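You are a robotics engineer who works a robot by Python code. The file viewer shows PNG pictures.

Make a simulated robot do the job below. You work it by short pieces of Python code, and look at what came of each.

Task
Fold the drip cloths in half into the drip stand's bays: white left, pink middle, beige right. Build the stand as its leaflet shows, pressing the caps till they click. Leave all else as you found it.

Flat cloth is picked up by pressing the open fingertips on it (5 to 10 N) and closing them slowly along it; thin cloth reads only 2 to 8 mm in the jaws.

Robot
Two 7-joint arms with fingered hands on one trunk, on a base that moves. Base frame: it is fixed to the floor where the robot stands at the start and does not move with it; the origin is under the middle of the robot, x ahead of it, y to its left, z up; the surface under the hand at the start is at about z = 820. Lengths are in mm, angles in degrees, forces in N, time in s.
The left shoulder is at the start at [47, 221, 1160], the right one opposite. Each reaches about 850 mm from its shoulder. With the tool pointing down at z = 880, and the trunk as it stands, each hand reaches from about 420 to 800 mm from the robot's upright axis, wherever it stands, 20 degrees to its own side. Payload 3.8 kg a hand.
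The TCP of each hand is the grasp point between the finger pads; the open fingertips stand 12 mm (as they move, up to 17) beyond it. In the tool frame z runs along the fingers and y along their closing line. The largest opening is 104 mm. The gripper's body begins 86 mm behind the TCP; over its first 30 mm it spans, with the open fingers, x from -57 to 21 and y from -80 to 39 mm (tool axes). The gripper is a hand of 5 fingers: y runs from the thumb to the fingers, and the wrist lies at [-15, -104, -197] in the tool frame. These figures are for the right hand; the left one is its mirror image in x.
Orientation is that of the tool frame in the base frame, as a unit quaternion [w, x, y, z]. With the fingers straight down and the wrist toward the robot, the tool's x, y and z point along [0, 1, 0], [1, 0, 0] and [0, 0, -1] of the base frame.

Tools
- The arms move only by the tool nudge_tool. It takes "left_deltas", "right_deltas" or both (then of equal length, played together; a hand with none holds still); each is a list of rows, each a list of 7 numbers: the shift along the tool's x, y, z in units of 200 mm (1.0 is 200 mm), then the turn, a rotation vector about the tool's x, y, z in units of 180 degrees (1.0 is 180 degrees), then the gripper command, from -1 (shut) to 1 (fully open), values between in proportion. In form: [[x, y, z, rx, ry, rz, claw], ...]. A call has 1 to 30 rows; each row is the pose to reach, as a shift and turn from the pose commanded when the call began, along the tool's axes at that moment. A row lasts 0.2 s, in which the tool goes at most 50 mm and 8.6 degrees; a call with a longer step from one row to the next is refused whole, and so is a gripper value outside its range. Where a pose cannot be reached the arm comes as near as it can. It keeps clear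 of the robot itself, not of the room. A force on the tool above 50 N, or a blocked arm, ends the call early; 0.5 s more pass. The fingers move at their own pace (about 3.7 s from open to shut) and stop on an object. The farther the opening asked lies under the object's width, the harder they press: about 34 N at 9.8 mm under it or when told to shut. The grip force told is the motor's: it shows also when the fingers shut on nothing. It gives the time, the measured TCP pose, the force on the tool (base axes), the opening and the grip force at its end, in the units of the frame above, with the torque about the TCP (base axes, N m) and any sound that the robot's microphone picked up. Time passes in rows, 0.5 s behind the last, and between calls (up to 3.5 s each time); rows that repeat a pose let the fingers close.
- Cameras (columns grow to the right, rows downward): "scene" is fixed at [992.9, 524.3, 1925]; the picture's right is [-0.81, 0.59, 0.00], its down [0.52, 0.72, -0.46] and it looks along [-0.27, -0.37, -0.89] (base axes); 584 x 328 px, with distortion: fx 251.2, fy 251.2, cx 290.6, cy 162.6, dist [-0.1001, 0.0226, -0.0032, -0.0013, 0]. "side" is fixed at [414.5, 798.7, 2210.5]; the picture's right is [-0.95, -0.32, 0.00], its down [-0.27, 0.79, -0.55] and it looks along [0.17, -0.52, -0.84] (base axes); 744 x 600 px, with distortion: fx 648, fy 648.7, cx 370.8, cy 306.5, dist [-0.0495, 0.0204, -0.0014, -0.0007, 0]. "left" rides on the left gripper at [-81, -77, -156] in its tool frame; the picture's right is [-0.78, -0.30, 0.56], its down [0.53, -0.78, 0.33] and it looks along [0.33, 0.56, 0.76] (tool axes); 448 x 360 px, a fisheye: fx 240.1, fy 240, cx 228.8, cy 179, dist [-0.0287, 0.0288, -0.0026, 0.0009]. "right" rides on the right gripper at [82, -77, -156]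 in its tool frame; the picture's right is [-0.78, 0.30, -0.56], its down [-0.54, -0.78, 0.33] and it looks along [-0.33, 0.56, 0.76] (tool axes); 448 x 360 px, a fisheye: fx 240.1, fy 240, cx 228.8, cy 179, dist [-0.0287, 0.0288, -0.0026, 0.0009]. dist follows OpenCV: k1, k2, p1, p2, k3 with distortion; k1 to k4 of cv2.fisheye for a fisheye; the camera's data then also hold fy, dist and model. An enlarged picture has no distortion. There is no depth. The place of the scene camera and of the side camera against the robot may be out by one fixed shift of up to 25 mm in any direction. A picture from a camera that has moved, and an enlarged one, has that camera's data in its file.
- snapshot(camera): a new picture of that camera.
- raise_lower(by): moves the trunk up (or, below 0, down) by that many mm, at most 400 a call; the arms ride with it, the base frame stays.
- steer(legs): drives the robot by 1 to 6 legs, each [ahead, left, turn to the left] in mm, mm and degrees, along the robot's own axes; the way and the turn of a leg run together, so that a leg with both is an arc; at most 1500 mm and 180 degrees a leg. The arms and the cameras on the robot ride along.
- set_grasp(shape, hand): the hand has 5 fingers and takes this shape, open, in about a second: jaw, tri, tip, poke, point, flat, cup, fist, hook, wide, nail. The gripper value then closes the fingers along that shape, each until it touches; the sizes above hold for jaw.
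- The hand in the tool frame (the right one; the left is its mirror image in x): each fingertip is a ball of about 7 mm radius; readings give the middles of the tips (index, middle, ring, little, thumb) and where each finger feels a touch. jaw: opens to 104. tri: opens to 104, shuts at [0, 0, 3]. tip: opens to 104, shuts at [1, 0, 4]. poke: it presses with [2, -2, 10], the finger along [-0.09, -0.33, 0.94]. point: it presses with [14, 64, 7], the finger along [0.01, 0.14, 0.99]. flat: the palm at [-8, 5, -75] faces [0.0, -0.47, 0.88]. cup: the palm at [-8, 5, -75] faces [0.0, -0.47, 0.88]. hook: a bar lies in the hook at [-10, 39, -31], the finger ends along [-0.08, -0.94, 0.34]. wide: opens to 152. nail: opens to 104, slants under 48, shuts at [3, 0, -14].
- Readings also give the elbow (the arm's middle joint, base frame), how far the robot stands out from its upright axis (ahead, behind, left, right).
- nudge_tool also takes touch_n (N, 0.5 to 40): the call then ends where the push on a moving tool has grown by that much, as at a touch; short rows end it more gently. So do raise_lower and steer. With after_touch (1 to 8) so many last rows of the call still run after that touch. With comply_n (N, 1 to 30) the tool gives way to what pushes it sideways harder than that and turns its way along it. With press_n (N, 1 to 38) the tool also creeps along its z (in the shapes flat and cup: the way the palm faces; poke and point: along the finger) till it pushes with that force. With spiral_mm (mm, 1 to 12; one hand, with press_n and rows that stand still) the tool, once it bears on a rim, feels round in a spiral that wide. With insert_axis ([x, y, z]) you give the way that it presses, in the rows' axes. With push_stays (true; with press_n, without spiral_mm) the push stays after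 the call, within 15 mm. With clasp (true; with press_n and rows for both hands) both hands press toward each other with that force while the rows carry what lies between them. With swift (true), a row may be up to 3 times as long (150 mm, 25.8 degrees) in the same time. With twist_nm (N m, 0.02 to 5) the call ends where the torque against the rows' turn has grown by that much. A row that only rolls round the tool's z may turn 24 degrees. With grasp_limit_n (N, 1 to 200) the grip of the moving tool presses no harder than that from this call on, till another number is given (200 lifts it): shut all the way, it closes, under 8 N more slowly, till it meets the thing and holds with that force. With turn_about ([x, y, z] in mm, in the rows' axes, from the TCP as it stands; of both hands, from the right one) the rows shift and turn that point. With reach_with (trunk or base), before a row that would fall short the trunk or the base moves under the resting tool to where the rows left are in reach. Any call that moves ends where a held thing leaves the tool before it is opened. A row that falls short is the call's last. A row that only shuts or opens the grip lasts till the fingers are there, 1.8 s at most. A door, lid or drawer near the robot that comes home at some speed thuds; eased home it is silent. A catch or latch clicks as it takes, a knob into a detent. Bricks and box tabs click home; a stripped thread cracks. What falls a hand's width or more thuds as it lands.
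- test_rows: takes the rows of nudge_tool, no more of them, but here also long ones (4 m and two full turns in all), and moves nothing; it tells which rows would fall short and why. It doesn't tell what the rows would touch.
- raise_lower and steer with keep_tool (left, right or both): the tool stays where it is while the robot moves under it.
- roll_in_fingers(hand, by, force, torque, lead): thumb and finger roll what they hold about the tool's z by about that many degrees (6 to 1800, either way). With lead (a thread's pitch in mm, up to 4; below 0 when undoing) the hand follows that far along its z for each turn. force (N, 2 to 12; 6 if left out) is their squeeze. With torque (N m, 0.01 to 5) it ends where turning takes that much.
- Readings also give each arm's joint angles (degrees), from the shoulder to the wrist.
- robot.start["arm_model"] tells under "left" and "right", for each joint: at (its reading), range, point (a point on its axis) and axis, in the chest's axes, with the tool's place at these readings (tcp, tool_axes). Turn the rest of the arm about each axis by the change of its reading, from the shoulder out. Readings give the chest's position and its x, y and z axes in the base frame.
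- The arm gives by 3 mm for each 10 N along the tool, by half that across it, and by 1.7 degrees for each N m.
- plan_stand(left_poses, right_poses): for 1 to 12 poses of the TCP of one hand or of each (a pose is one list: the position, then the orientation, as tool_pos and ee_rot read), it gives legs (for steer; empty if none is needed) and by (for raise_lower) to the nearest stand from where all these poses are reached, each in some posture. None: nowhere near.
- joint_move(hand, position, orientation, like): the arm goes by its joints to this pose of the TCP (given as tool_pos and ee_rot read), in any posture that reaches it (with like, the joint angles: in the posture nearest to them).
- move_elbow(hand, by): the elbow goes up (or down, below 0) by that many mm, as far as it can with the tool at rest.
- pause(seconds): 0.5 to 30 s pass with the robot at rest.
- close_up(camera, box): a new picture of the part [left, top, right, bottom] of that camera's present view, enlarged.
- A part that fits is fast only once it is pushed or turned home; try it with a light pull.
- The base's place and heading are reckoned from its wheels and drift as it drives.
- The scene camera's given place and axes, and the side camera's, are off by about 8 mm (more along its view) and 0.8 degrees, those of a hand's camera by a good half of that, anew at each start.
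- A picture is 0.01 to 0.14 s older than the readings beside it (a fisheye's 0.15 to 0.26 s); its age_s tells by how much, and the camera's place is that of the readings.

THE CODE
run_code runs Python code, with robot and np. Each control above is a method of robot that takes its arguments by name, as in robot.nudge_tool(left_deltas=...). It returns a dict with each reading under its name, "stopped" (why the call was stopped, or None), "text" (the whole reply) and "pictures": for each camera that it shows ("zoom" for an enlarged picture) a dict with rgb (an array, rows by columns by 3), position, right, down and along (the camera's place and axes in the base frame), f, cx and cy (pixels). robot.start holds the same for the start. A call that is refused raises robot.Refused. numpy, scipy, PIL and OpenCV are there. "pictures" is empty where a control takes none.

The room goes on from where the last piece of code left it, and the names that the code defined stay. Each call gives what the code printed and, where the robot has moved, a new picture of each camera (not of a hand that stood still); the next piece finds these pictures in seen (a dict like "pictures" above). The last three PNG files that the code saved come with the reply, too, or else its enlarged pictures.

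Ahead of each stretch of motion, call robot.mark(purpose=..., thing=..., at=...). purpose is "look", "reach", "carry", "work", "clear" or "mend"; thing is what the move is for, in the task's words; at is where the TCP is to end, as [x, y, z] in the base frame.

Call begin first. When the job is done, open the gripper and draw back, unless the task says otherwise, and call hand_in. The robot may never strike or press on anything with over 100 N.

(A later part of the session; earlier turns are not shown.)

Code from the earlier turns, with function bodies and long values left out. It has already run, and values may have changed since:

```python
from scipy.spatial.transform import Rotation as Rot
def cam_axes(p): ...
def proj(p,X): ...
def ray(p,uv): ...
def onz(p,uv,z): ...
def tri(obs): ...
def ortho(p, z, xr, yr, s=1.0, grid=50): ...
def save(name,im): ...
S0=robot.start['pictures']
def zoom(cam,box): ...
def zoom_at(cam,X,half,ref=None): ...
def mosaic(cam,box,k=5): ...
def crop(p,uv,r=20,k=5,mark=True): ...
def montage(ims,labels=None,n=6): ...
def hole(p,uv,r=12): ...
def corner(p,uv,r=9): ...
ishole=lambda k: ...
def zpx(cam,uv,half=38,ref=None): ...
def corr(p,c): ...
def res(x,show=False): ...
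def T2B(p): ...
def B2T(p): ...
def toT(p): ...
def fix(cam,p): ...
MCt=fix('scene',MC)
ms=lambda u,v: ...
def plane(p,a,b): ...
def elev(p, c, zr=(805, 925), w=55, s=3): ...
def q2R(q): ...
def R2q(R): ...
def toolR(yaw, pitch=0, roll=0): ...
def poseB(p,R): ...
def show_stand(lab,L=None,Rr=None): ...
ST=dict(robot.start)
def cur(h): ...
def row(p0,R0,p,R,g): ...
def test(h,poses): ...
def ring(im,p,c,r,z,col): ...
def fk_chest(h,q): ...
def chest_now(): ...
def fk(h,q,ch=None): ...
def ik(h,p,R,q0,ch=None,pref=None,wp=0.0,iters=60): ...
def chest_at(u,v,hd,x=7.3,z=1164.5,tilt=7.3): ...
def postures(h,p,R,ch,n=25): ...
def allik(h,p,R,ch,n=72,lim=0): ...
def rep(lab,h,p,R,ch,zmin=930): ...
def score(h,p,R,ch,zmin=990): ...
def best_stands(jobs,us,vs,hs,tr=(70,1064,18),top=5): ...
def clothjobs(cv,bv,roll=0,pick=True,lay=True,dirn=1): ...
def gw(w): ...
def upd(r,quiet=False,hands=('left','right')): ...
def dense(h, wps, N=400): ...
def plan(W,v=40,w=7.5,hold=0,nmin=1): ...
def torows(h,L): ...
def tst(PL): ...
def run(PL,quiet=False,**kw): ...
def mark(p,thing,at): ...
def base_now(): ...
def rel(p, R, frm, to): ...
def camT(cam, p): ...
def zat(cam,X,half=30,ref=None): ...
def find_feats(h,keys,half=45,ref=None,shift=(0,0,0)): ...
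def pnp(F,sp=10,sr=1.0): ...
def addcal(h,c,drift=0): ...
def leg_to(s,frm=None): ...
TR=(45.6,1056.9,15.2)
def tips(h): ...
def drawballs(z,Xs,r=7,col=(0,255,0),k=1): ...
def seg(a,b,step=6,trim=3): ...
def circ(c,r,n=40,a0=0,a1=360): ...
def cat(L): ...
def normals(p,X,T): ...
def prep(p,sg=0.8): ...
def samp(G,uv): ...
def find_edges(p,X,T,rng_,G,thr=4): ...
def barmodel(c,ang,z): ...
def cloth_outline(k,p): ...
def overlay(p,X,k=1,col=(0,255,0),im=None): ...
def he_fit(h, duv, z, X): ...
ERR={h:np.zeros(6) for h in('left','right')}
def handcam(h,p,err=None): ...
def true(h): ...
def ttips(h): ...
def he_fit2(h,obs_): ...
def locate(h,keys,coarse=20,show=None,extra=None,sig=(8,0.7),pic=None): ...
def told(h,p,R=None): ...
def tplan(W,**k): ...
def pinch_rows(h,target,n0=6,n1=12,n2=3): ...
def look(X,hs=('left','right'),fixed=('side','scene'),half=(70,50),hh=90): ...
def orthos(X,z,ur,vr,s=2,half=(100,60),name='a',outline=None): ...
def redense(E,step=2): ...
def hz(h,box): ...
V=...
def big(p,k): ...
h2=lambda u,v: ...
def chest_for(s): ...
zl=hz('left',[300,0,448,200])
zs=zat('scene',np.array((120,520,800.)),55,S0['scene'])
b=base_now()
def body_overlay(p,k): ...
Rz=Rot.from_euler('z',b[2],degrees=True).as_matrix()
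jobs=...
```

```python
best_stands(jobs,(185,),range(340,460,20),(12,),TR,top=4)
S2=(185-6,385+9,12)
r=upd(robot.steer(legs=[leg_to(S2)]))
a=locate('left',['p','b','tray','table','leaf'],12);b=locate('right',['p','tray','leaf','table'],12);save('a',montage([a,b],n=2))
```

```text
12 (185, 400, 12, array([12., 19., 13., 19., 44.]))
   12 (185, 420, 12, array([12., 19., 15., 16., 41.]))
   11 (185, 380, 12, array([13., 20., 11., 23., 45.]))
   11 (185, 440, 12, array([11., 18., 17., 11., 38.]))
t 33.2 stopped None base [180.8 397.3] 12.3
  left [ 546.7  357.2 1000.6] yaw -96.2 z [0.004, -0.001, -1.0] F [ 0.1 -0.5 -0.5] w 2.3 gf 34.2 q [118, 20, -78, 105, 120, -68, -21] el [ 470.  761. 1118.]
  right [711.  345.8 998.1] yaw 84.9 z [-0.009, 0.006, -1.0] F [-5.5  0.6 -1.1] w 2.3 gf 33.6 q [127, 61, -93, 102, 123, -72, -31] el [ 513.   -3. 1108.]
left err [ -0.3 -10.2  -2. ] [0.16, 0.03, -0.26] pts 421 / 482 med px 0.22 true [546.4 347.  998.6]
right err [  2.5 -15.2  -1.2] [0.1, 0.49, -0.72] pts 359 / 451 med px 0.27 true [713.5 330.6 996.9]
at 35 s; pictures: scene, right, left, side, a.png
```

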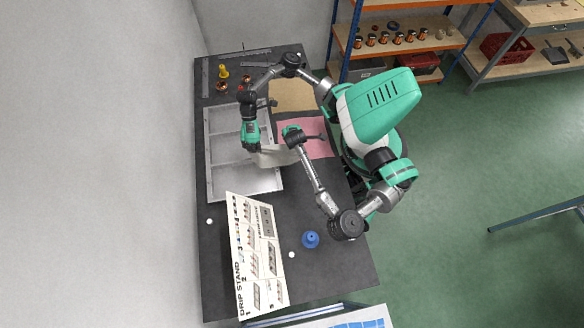

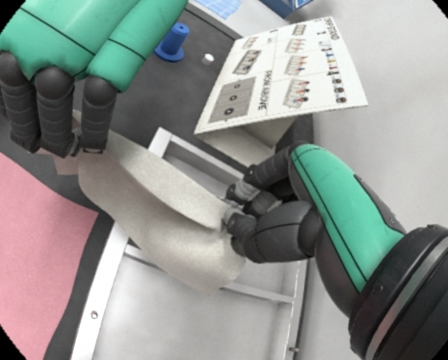

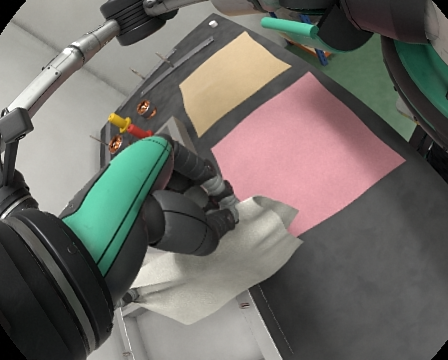

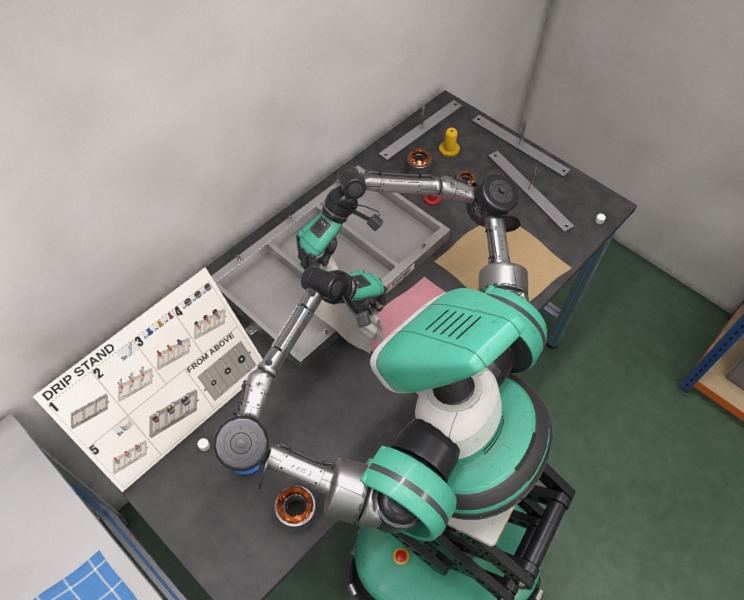

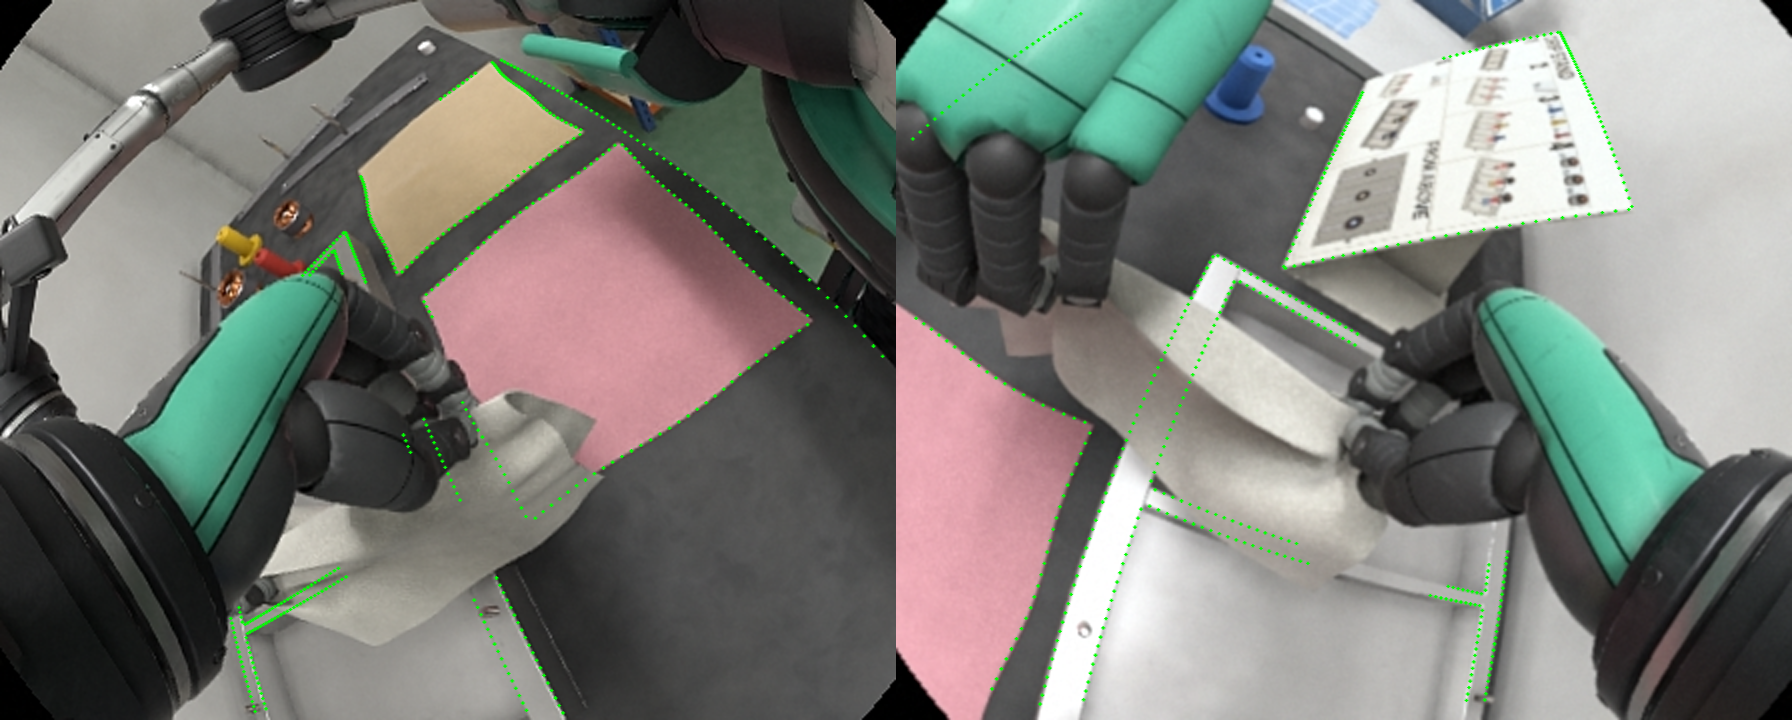

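```python
DPIN=np.linalg.norm(true('left')[0]-true('right')[0]);print(DPIN)
def pair(n,far_vz,D=None,pitch=0,g=None,yaw_follow=1.0):
    # near pinch n, far pinch at (v,z) and the held distance; tools follow the ridge's heading
    D=DPIN-1 if D is None else D;n=np.array(n,float);dv=far_vz[0]-n[1];dz=far_vz[1]-n[2];du=np.sqrt(D*D-dv*dv-dz*dz);a=np.degrees(np.arctan2(dv,du))*yaw_follow
    return (n,toolR(-90+a,pitch),g),(np.array([n[0]+du,far_vz[0],far_vz[1]]),toolR(90+a,-pitch),g)
def pairplan(L,**k): return tplan({'left':[a for a,b in L],'right':[b for a,b in L]},**k)
PL=pairplan([pair((610,330,1028),(305,1000)),pair((690,314,1026),(283,995)),pair((697,312,992),(280,972))],v=22,hold=3)
if tst(PL): r=run(PL)
a=locate('left',['p','b','tray','table','leaf'],4);b=locate('right',['p','tray','leaf','table'],4)
look((790,320,900),half=(80,45),hh=120)
```

```text
167.8615979850282
test 13 rows: every row is in reach
t 37.3 stopped None base [180.7 397.4] 12.3
  left [698.6 321.7 992.6] yaw -101.0 z [-0.002, -0.002, -1.0] F [ 1.1 -0.7 -0.6] w 2.3 gf 33.7 q [120, -4, -85, 56, 129, -78, -52] el [ 500.  643. 1122.]
  right [858.4 294.5 971.7] yaw 79.4 z [0.008, -0.001, -1.0] F [-5.7  0.8 -1.1] w 2.3 gf 34.8 q [120, 47, -94, 64, 124, -76, -50] el [ 559.   56. 1103.]
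left err [  0.3 -11.3  -1.5] [0.08, 0.02, -0.26] pts 585 / 664 med px 0.15 true [698.9 310.4 991.1]
right err [  0.4 -18.4  -3.1] [0.41, 0.17, -0.78] pts 269 / 397 med px 0.32 true [858.8 276.1 968.6]
at 38 s; pictures: scene, right, left, side, v1.png, v2.png
```

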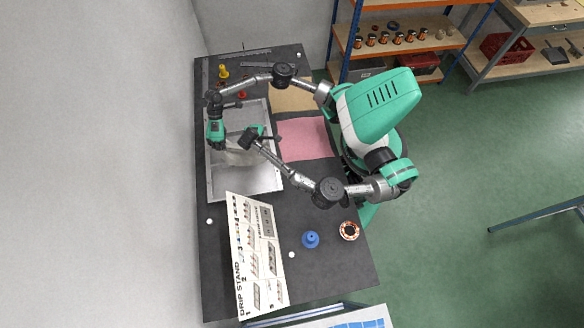

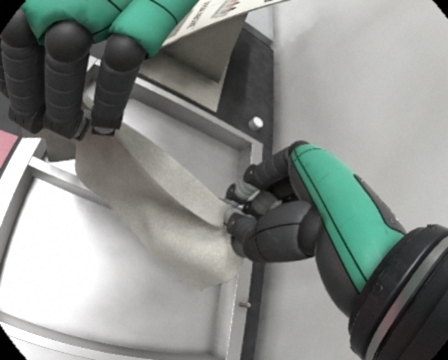

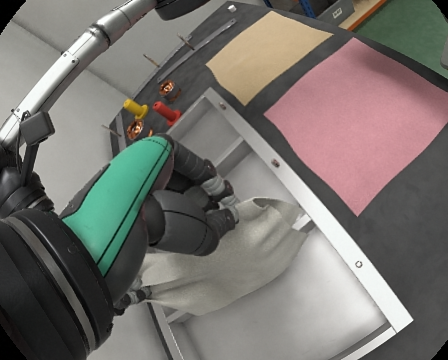

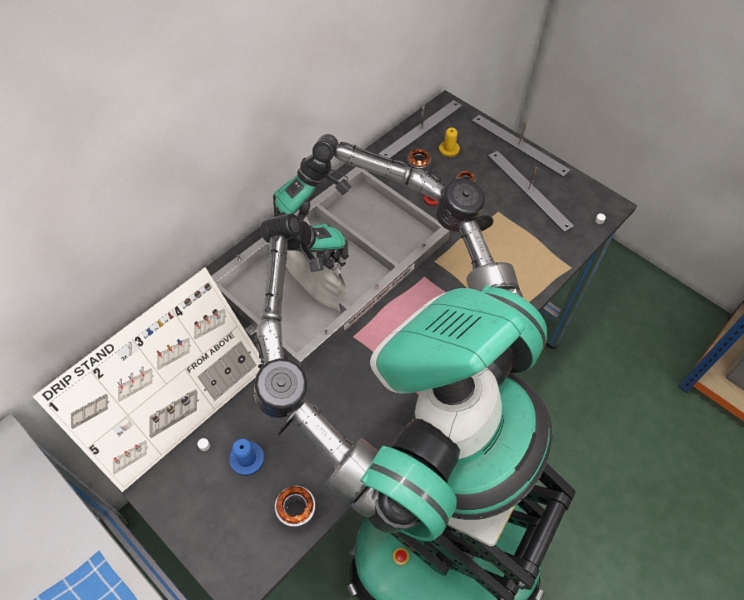

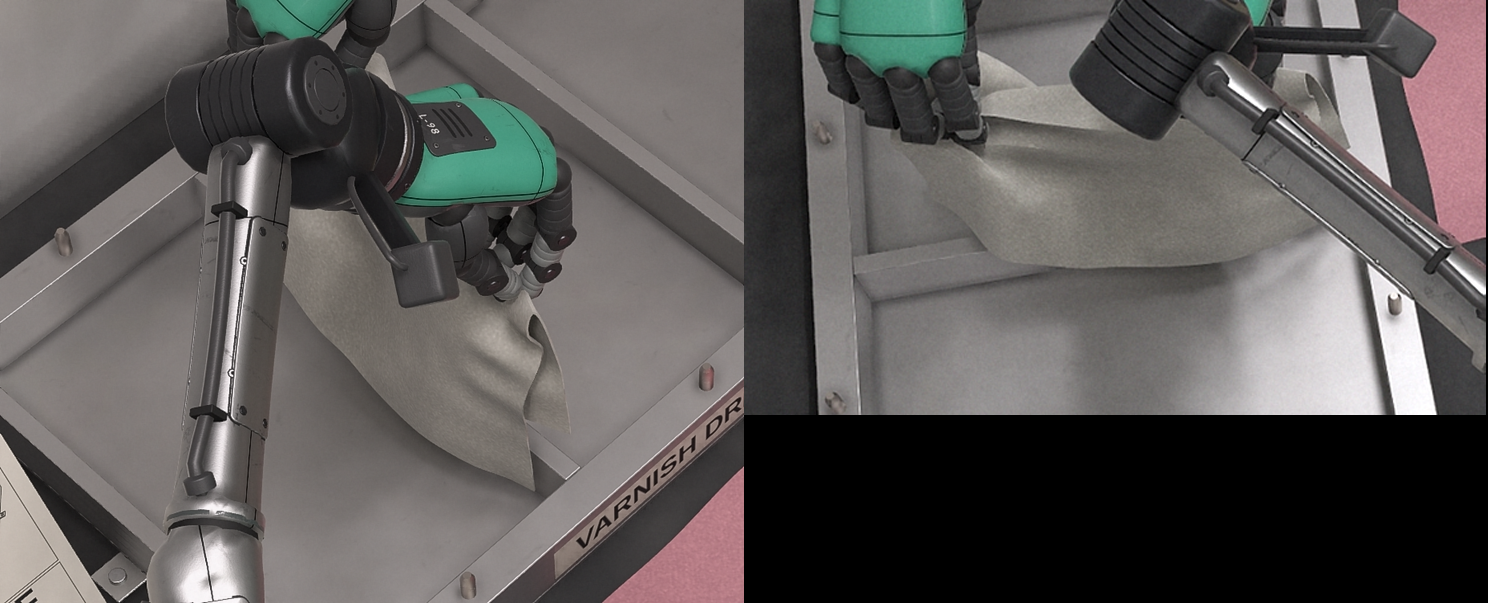

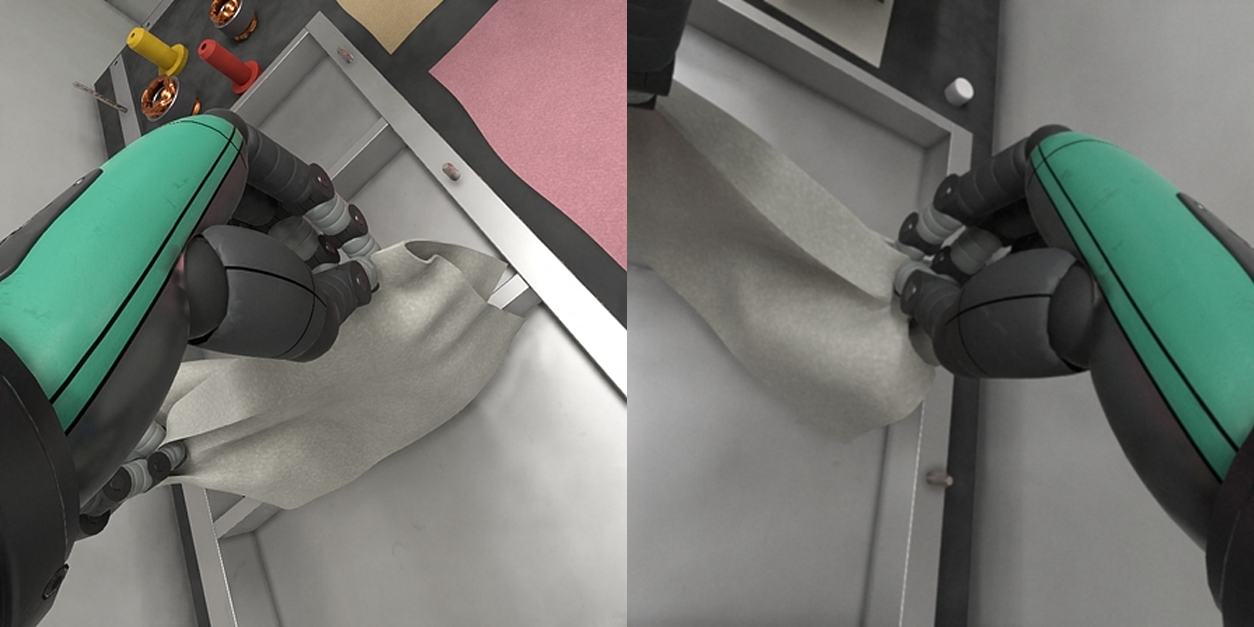

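```python
V={'side':zat('side',np.array((790,320,900.)),80,S0['side']),'scene':zat('scene',np.array((790,320,900.)),45,S0['scene'])}
Lr=handcam('left',seen['left']);Rr_=handcam('right',seen['right'])
sc=lambda u,v:((u-744)/1.27,v/1.27)
print('NL',tri([(V['side'],(535,491)),(Lr,(308,234))]))
print('NR',tri([(V['side'],(571,438)),(Lr,(301,211)),(V['scene'],sc(1349,143))]))
print('Lb',tri([(V['scene'],sc(990,252)),(Lr,(194,315))]))
print('FR',tri([(V['scene'],sc(975,48)),(Rr_,(202,290))]))
a=zat('scene',np.array((860,300,920.)),22,S0['scene']);b=zat('side',np.array((700,310,880.)),45,S0['side'])
save('a',montage([big(a,1.8),b['rgb']],n=2))
save('b',montage([big(hz('left',[110,240,230,360]),1.6),big(hz('right',[30,90,150,210]),1.6)],n=2))
```

```text
NL (array([673.6, 315.4, 833.1]), [np.float64(0.029613040963993472), np.float64(0.029613040964132146)])
NR (array([654.1, 306. , 898.4]), [np.float64(1.7692278763016351), np.float64(2.759215730404821), np.float64(2.946630545864769)])
Lb (array([867.1, 326.2, 881.5]), [np.float64(1.7553648000536206), np.float64(1.7553648000538788)])
FR (array([856.1, 222. , 939.4]), [np.float64(0.9220228335868945), np.float64(0.9220228335870202)])
at 38 s; pictures: b.png
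```

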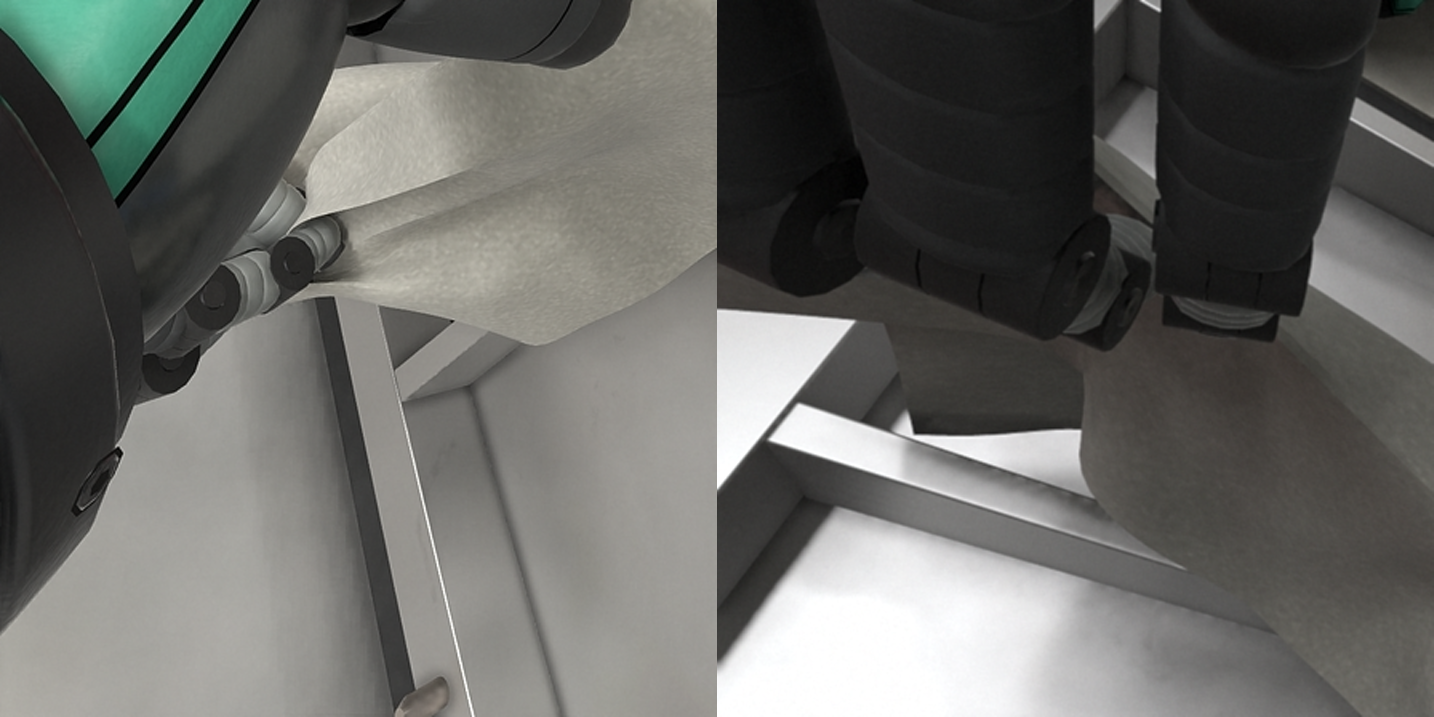

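```python
mark('work','white drip cloth',(709,430,834))
PL=pairplan([pair((699,315,979),(274,946)),pair((702,338,955),(302,918)),pair((706,347,927),(328,904))],v=10,w=3,hold=3)
if tst(PL): r=run(PL)
look((790,340,870),half=(70,38),hh=120)
```

```text
test 14 rows: every row is in reach
t 40.8 stopped None base [180.7 397.4] 12.3
  left [705.6 358.3 928.7] yaw -96.3 z [-0.002, -0.0, -1.0] F [ 1.  -0.9 -0.4] w 2.3 gf 33.5 q [114, 6, -89, 67, 125, -70, -50] el [ 499.  691. 1094.]
  right [868.9 346.8 907.1] yaw 84.3 z [0.001, -0.006, -1.0] F [-6.   0.4 -1.3] w 2.3 gf 34.2 q [112, 39, -92, 59, 123, -72, -56] el [ 581.   93. 1077.]
at 41 s; pictures: scene, right, left, side, v1.png, v2.png
```

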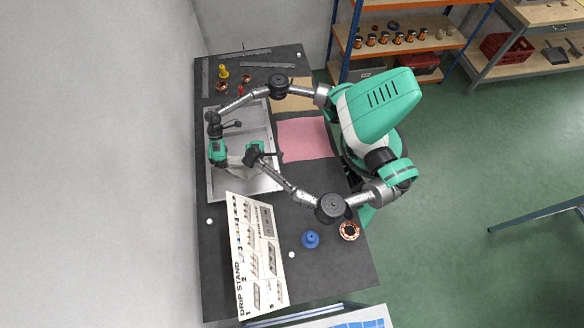

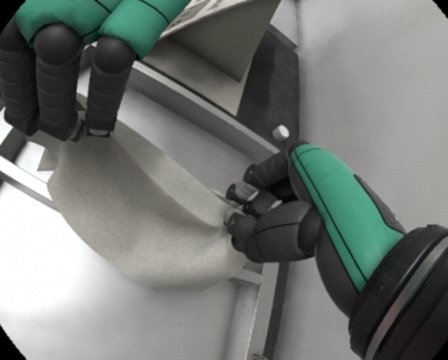

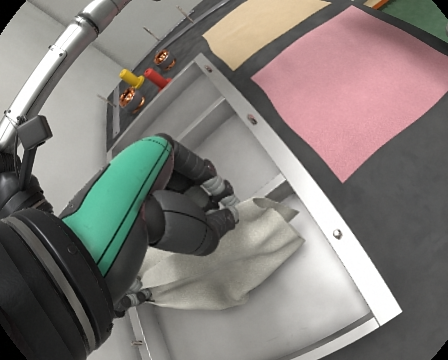

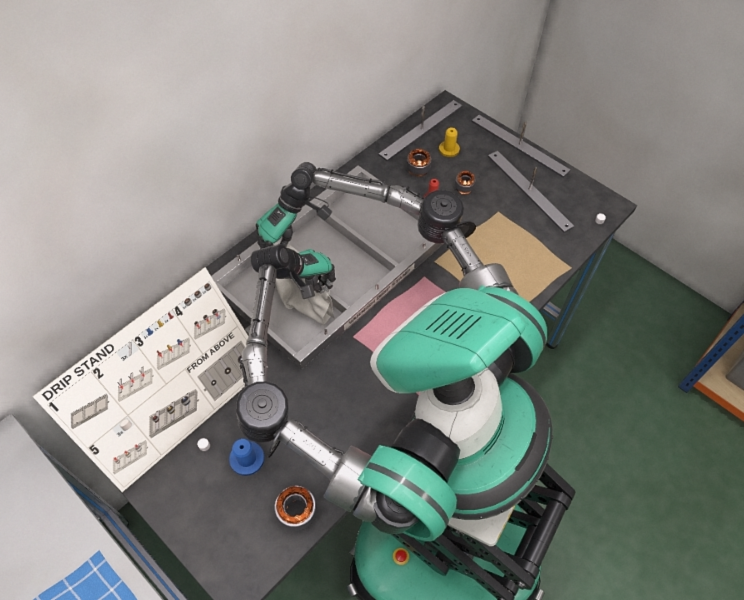

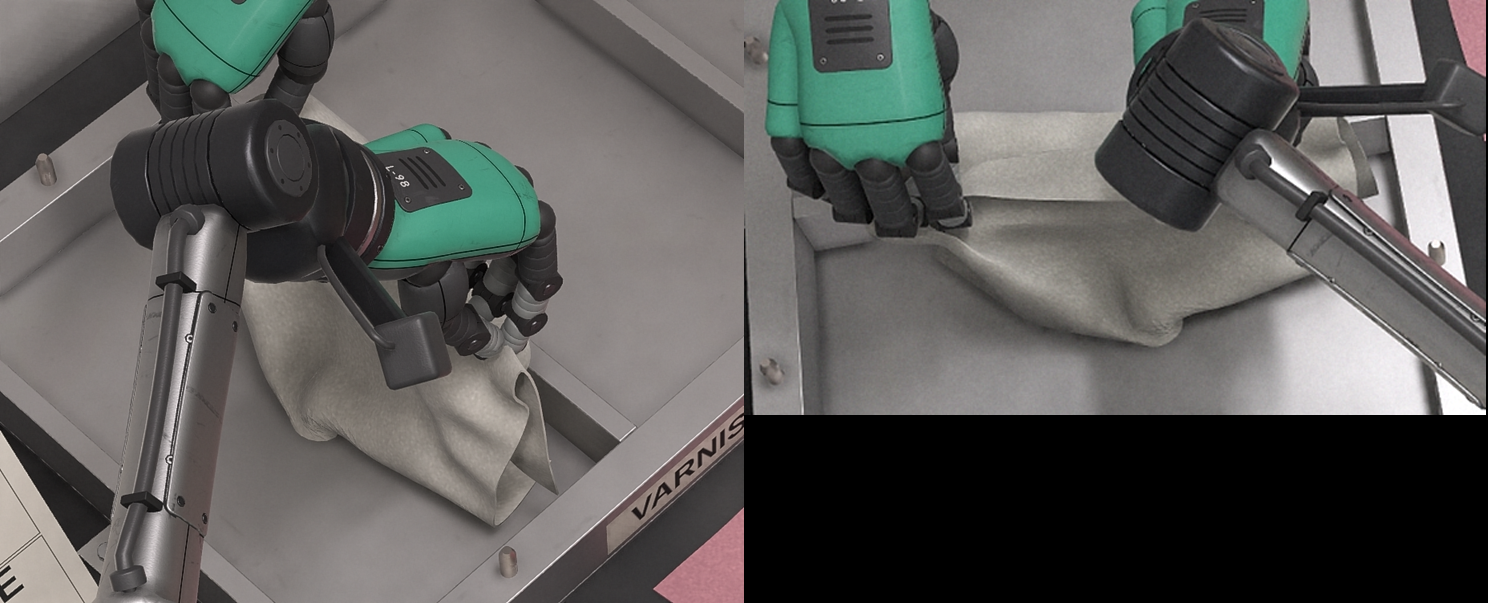

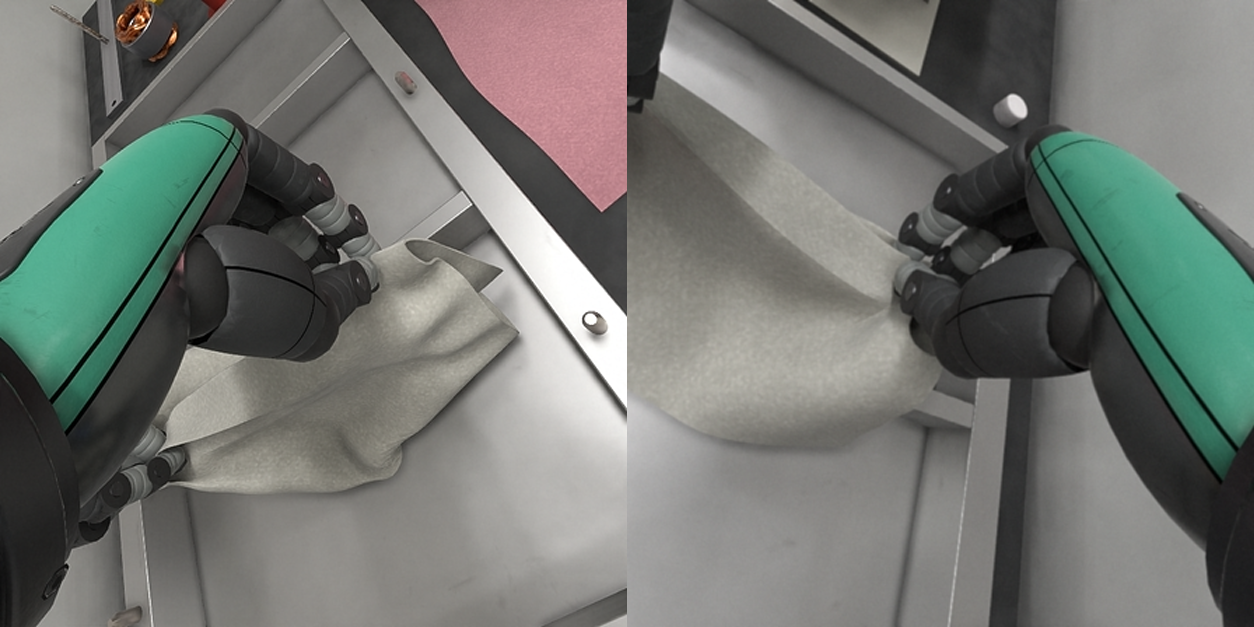

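```python
PL=pairplan([pair((711,380,903),(372,890)),pair((712,412,868),(415,866))],v=10,w=3,hold=3)
if tst(PL): r=run(PL)
look((790,390,850),half=(70,38),hh=120)
```

```text
test 14 rows: every row is in reach
t 43.7 stopped None base [180.7 397.4] 12.3
  left [711.9 422.9 869.5] yaw -88.9 z [-0.003, -0.007, -1.0] F [ 1.6 -0.4 -0.4] w 2.3 gf 34.1 q [110, 18, -93, 78, 122, -62, -48] el [ 483.  752. 1069.]
  right [878.9 432.9 869. ] yaw 92.0 z [0.005, -0.011, -1.0] F [-6.8  0.2 -1.4] w 2.3 gf 33.7 q [108, 21, -91, 41, 124, -74, -64] el [ 602.  184. 1059.]
at 44 s; pictures: scene, right, left, side, v1.png, v2.png
```

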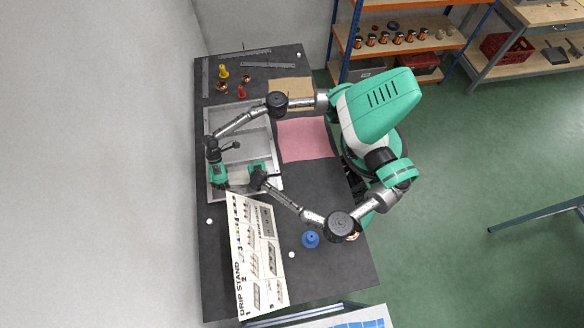

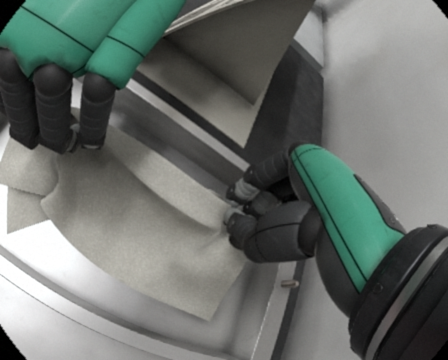

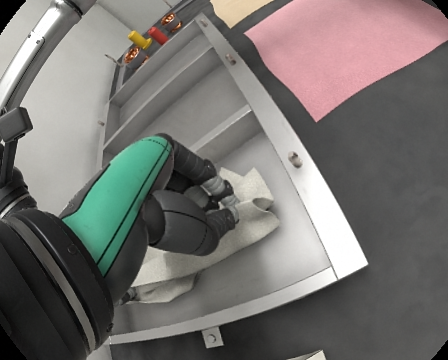

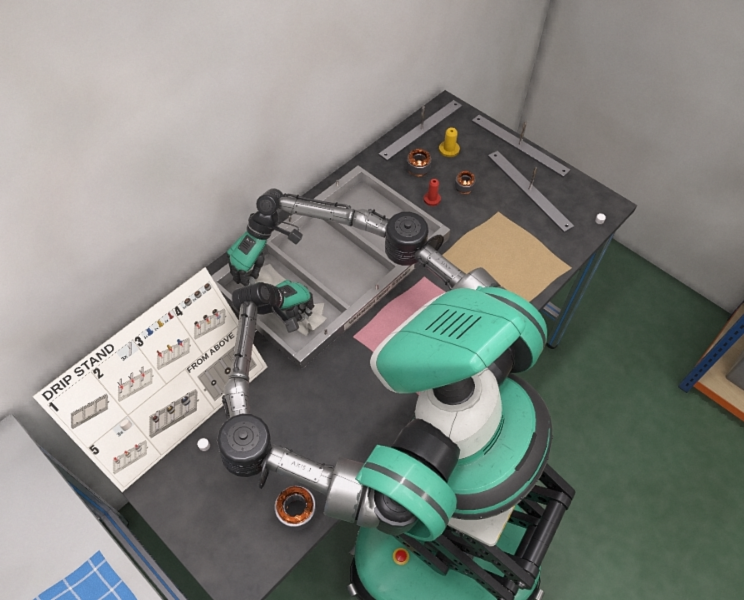

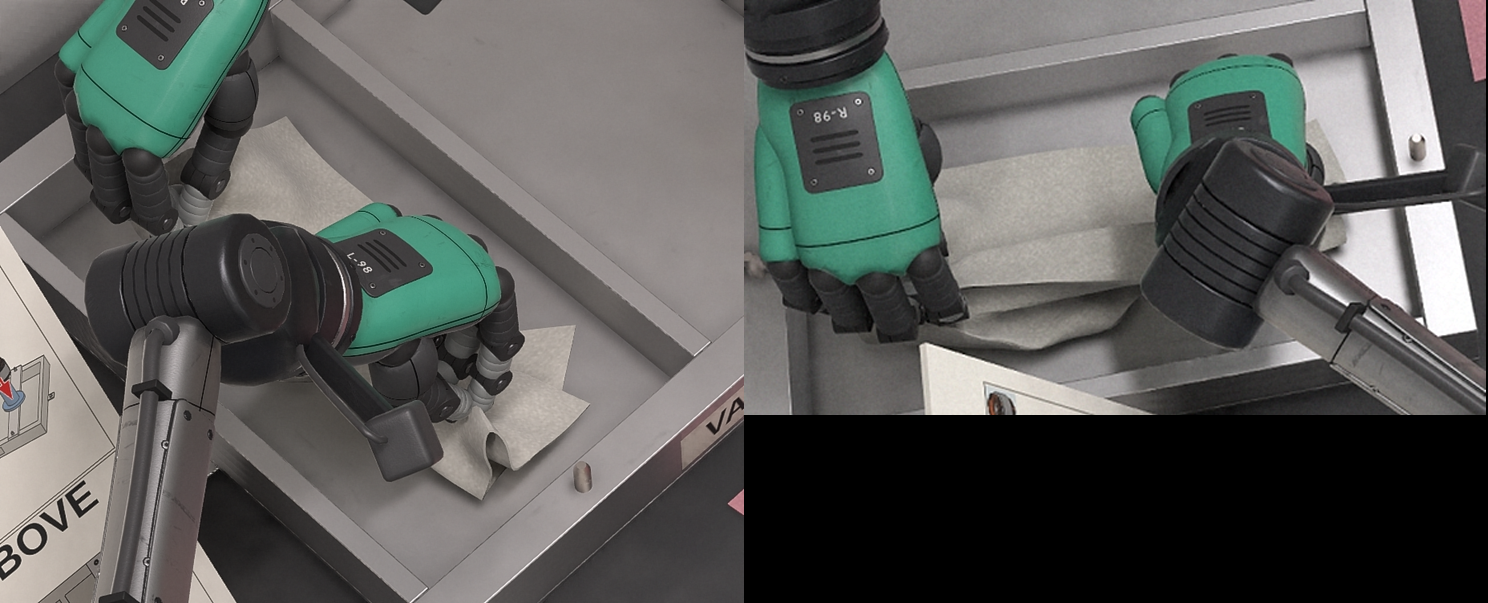

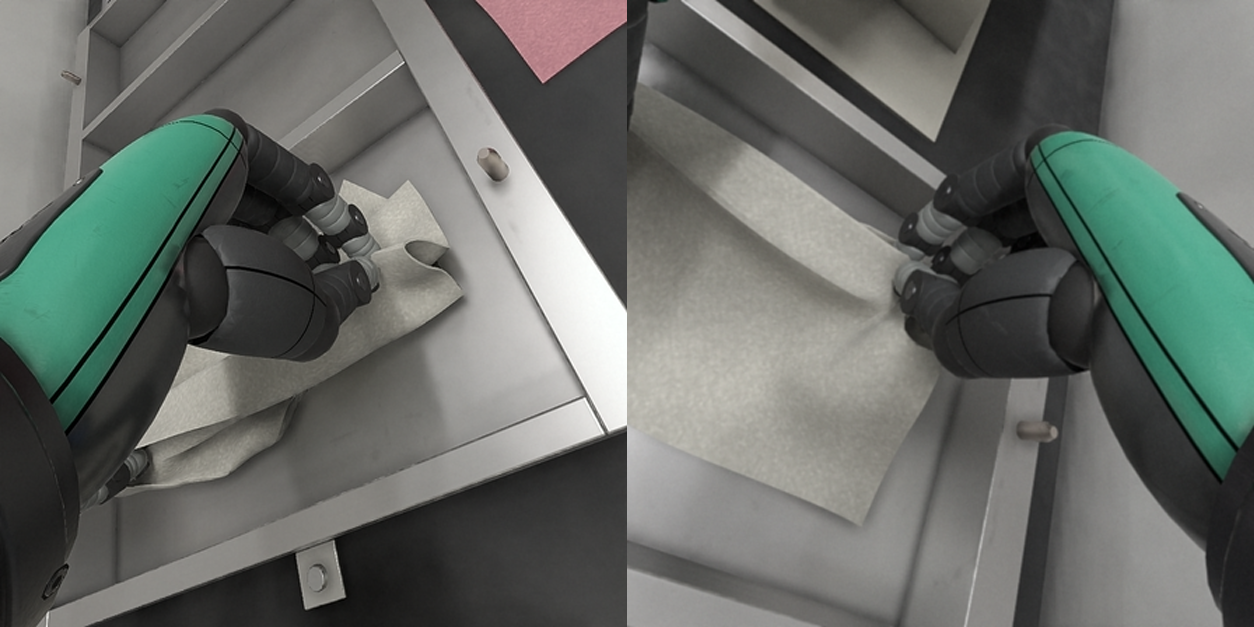

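```python
locate('left',['p','b','tray','table'],4);locate('right',['tray','leaf'],4)
def bayview(vc,z=821,hs=('left','right'),name='a',s=2.0,fixed=('side','scene')):
    ims=[];ur=(640,970);vr=(vc-95,vc+95)
    for cam,hf in(('side',75),('scene',42)):
        if cam in fixed: ims.append(ortho(zat(cam,np.array((804,vc,820.)),hf,S0[cam]),z,ur,vr,s,20))
    for h in hs: ims.append(ortho(handcam(h,seen[h]),z,ur,vr,s,20))
    save(name,montage(ims,n=4))
bayview(393.5)
a=zat('scene',np.array((830,430,830.)),20,S0['scene'])
save('b',montage([big(a,1.5),big(hz('left',[115,240,225,340]),1.4)],n=2))
```

```text
left err [  1.5 -11.   -1.3] [-0.01, -0.05, -0.19] pts 650 / 693 med px 0.22 true [713.4 412.  868.2]
right err [  2.1 -16.6  -1.9] [-1.68, 0.41, -0.84] pts 159 / 210 med px 0.29 true [881.  416.3 867.1]
at 44 s; pictures: a.png, b.png
```

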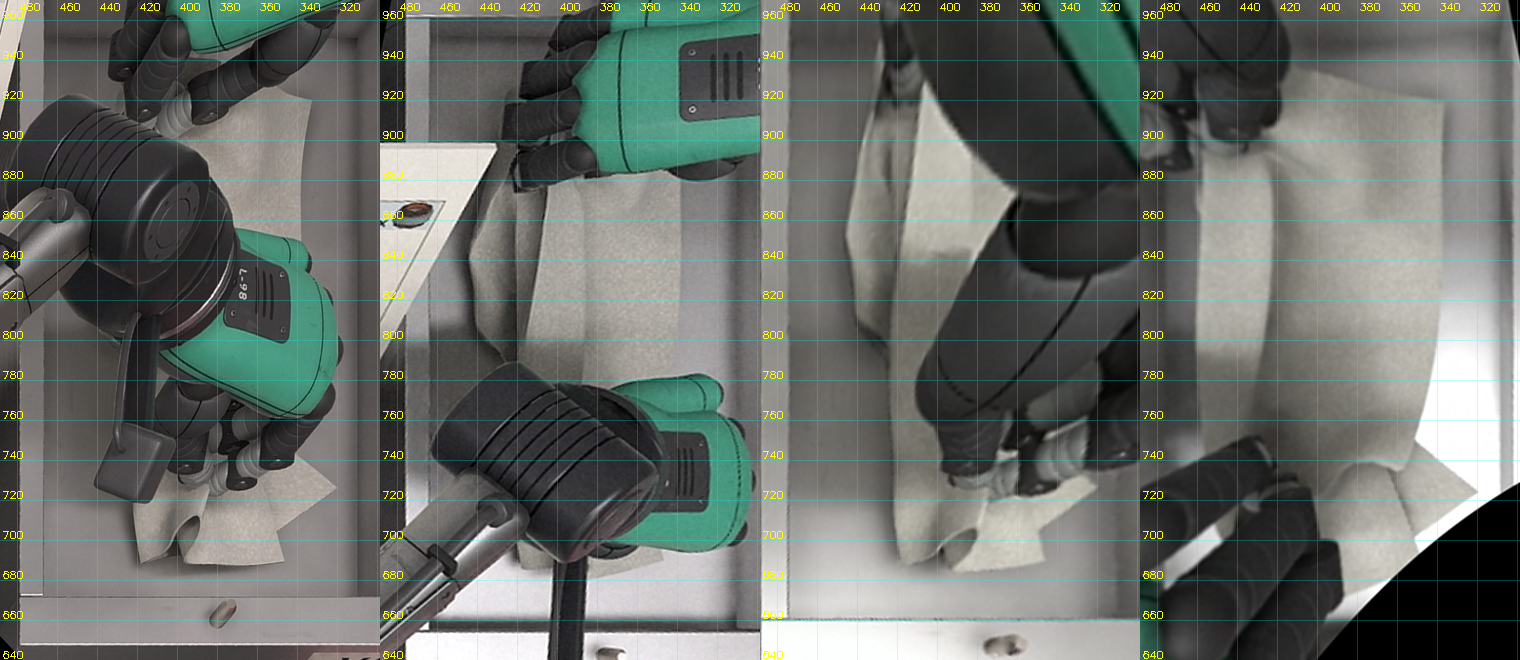

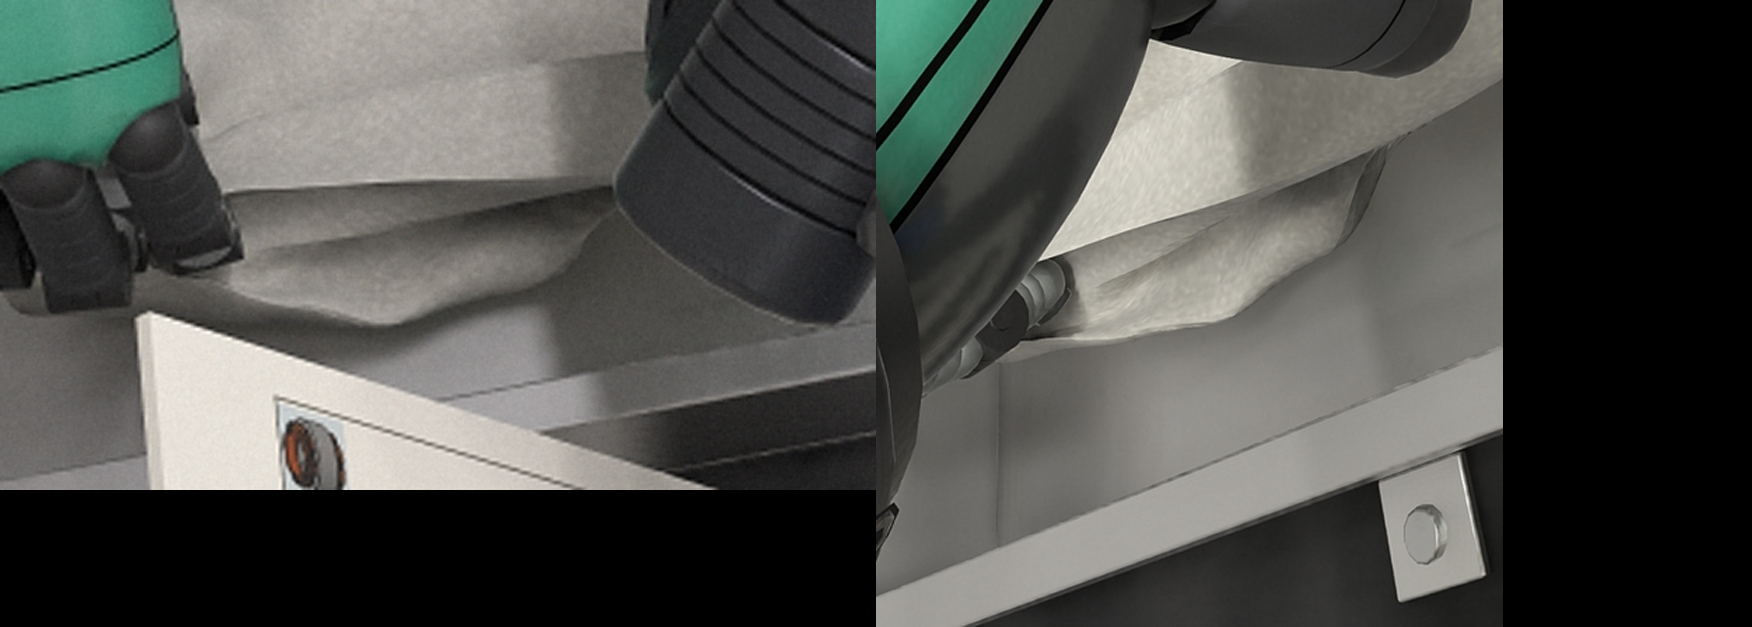

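```python
print(ST['left_fingertips'],ST['right_fingertips'])
ERR['right'][3:5]=(0.2,0.3)
mark('mend','white drip cloth',(712,372,850))
PL=pairplan([pair((711,432,840),(432,840))],v=12,hold=1)
for h in PL: PL[h]+=[(PL[h][-1][0],PL[h][-1][1],gw(22))]*2
PL2=pairplan([pair((711,432,840),(432,840))],v=12)
r=run(PL)
PL=pairplan([pair((711,430,868),(430,868)),pair((711,385,880),(385,880))],v=20,hold=1)
r=run(PL)
locate('left',['p','b','tray','table'],4);locate('right',['tray','leaf'],4)
bayview(393.5)
look((790,390,850),half=(70,38),hh=120)
```

```text
[[-6.1, 13.2, 5.1], [11.6, 3.2, 1.0], [28.6, 3.9, 2.1], [43.4, 5.0, -11.6], [-1.6, 3.0, -0.6]] [[6.1, 15.4, 6.0], [-11.4, 4.2, 0.9], [-26.8, 3.6, 0.3], [-43.1, 6.1, -12.4], [3.1, 6.4, -3.0]]
t 46.2 stopped None base [180.7 397.4] 12.3
  left [709.5 443.4 841.5] yaw -89.5 z [0.001, 0.006, -1.0] F [-0.5 -0.3 -0.5] w 21.5 gf 0.1 q [107, 21, -94, 80, 120, -61, -50] el [ 477.  766. 1055.]
  right [875.5 448.8 842.6] yaw 90.7 z [0.004, -0.001, -1.0] F [-5.1 -0.  -1.4] w 21.5 gf 0.1 q [105, 20, -91, 42, 123, -70, -63] el [ 602.  186. 1046.]
  >> right_touch: [-, [-10.9, 47.6, -16.8], -, -, -]
t 47.9 stopped None base [180.7 397.4] 12.3
  left [708.8 395.6 881.5] yaw -89.9 z [0.005, -0.003, -1.0] F [-0.1 -0.7 -0.3] w 21.3 gf 0.1 q [111, 14, -92, 77, 121, -62, -46] el [ 491.  734. 1074.]
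  right [875.5 401.5 881.1] yaw 91.1 z [0.003, -0.003, -1.0] F [-5.2  0.8 -1.2] w 21.5 gf 0.0 q [109, 28, -92, 47, 125, -74, -63] el [ 597.  150. 1065.]
left err [  1.9 -10.8  -0.9] [0.08, -0.0, -0.16] pts 604 / 654 med px 0.23 true [710.7 384.9 880.6]
right err [  1.8 -17.1  -2. ] [-0.49, 0.09, -1.06] pts 195 / 256 med px 0.26 true [877.3 384.4 879.1]
at 48 s; pictures: scene, right, left, side, a.png, v1.png, v2.png
```

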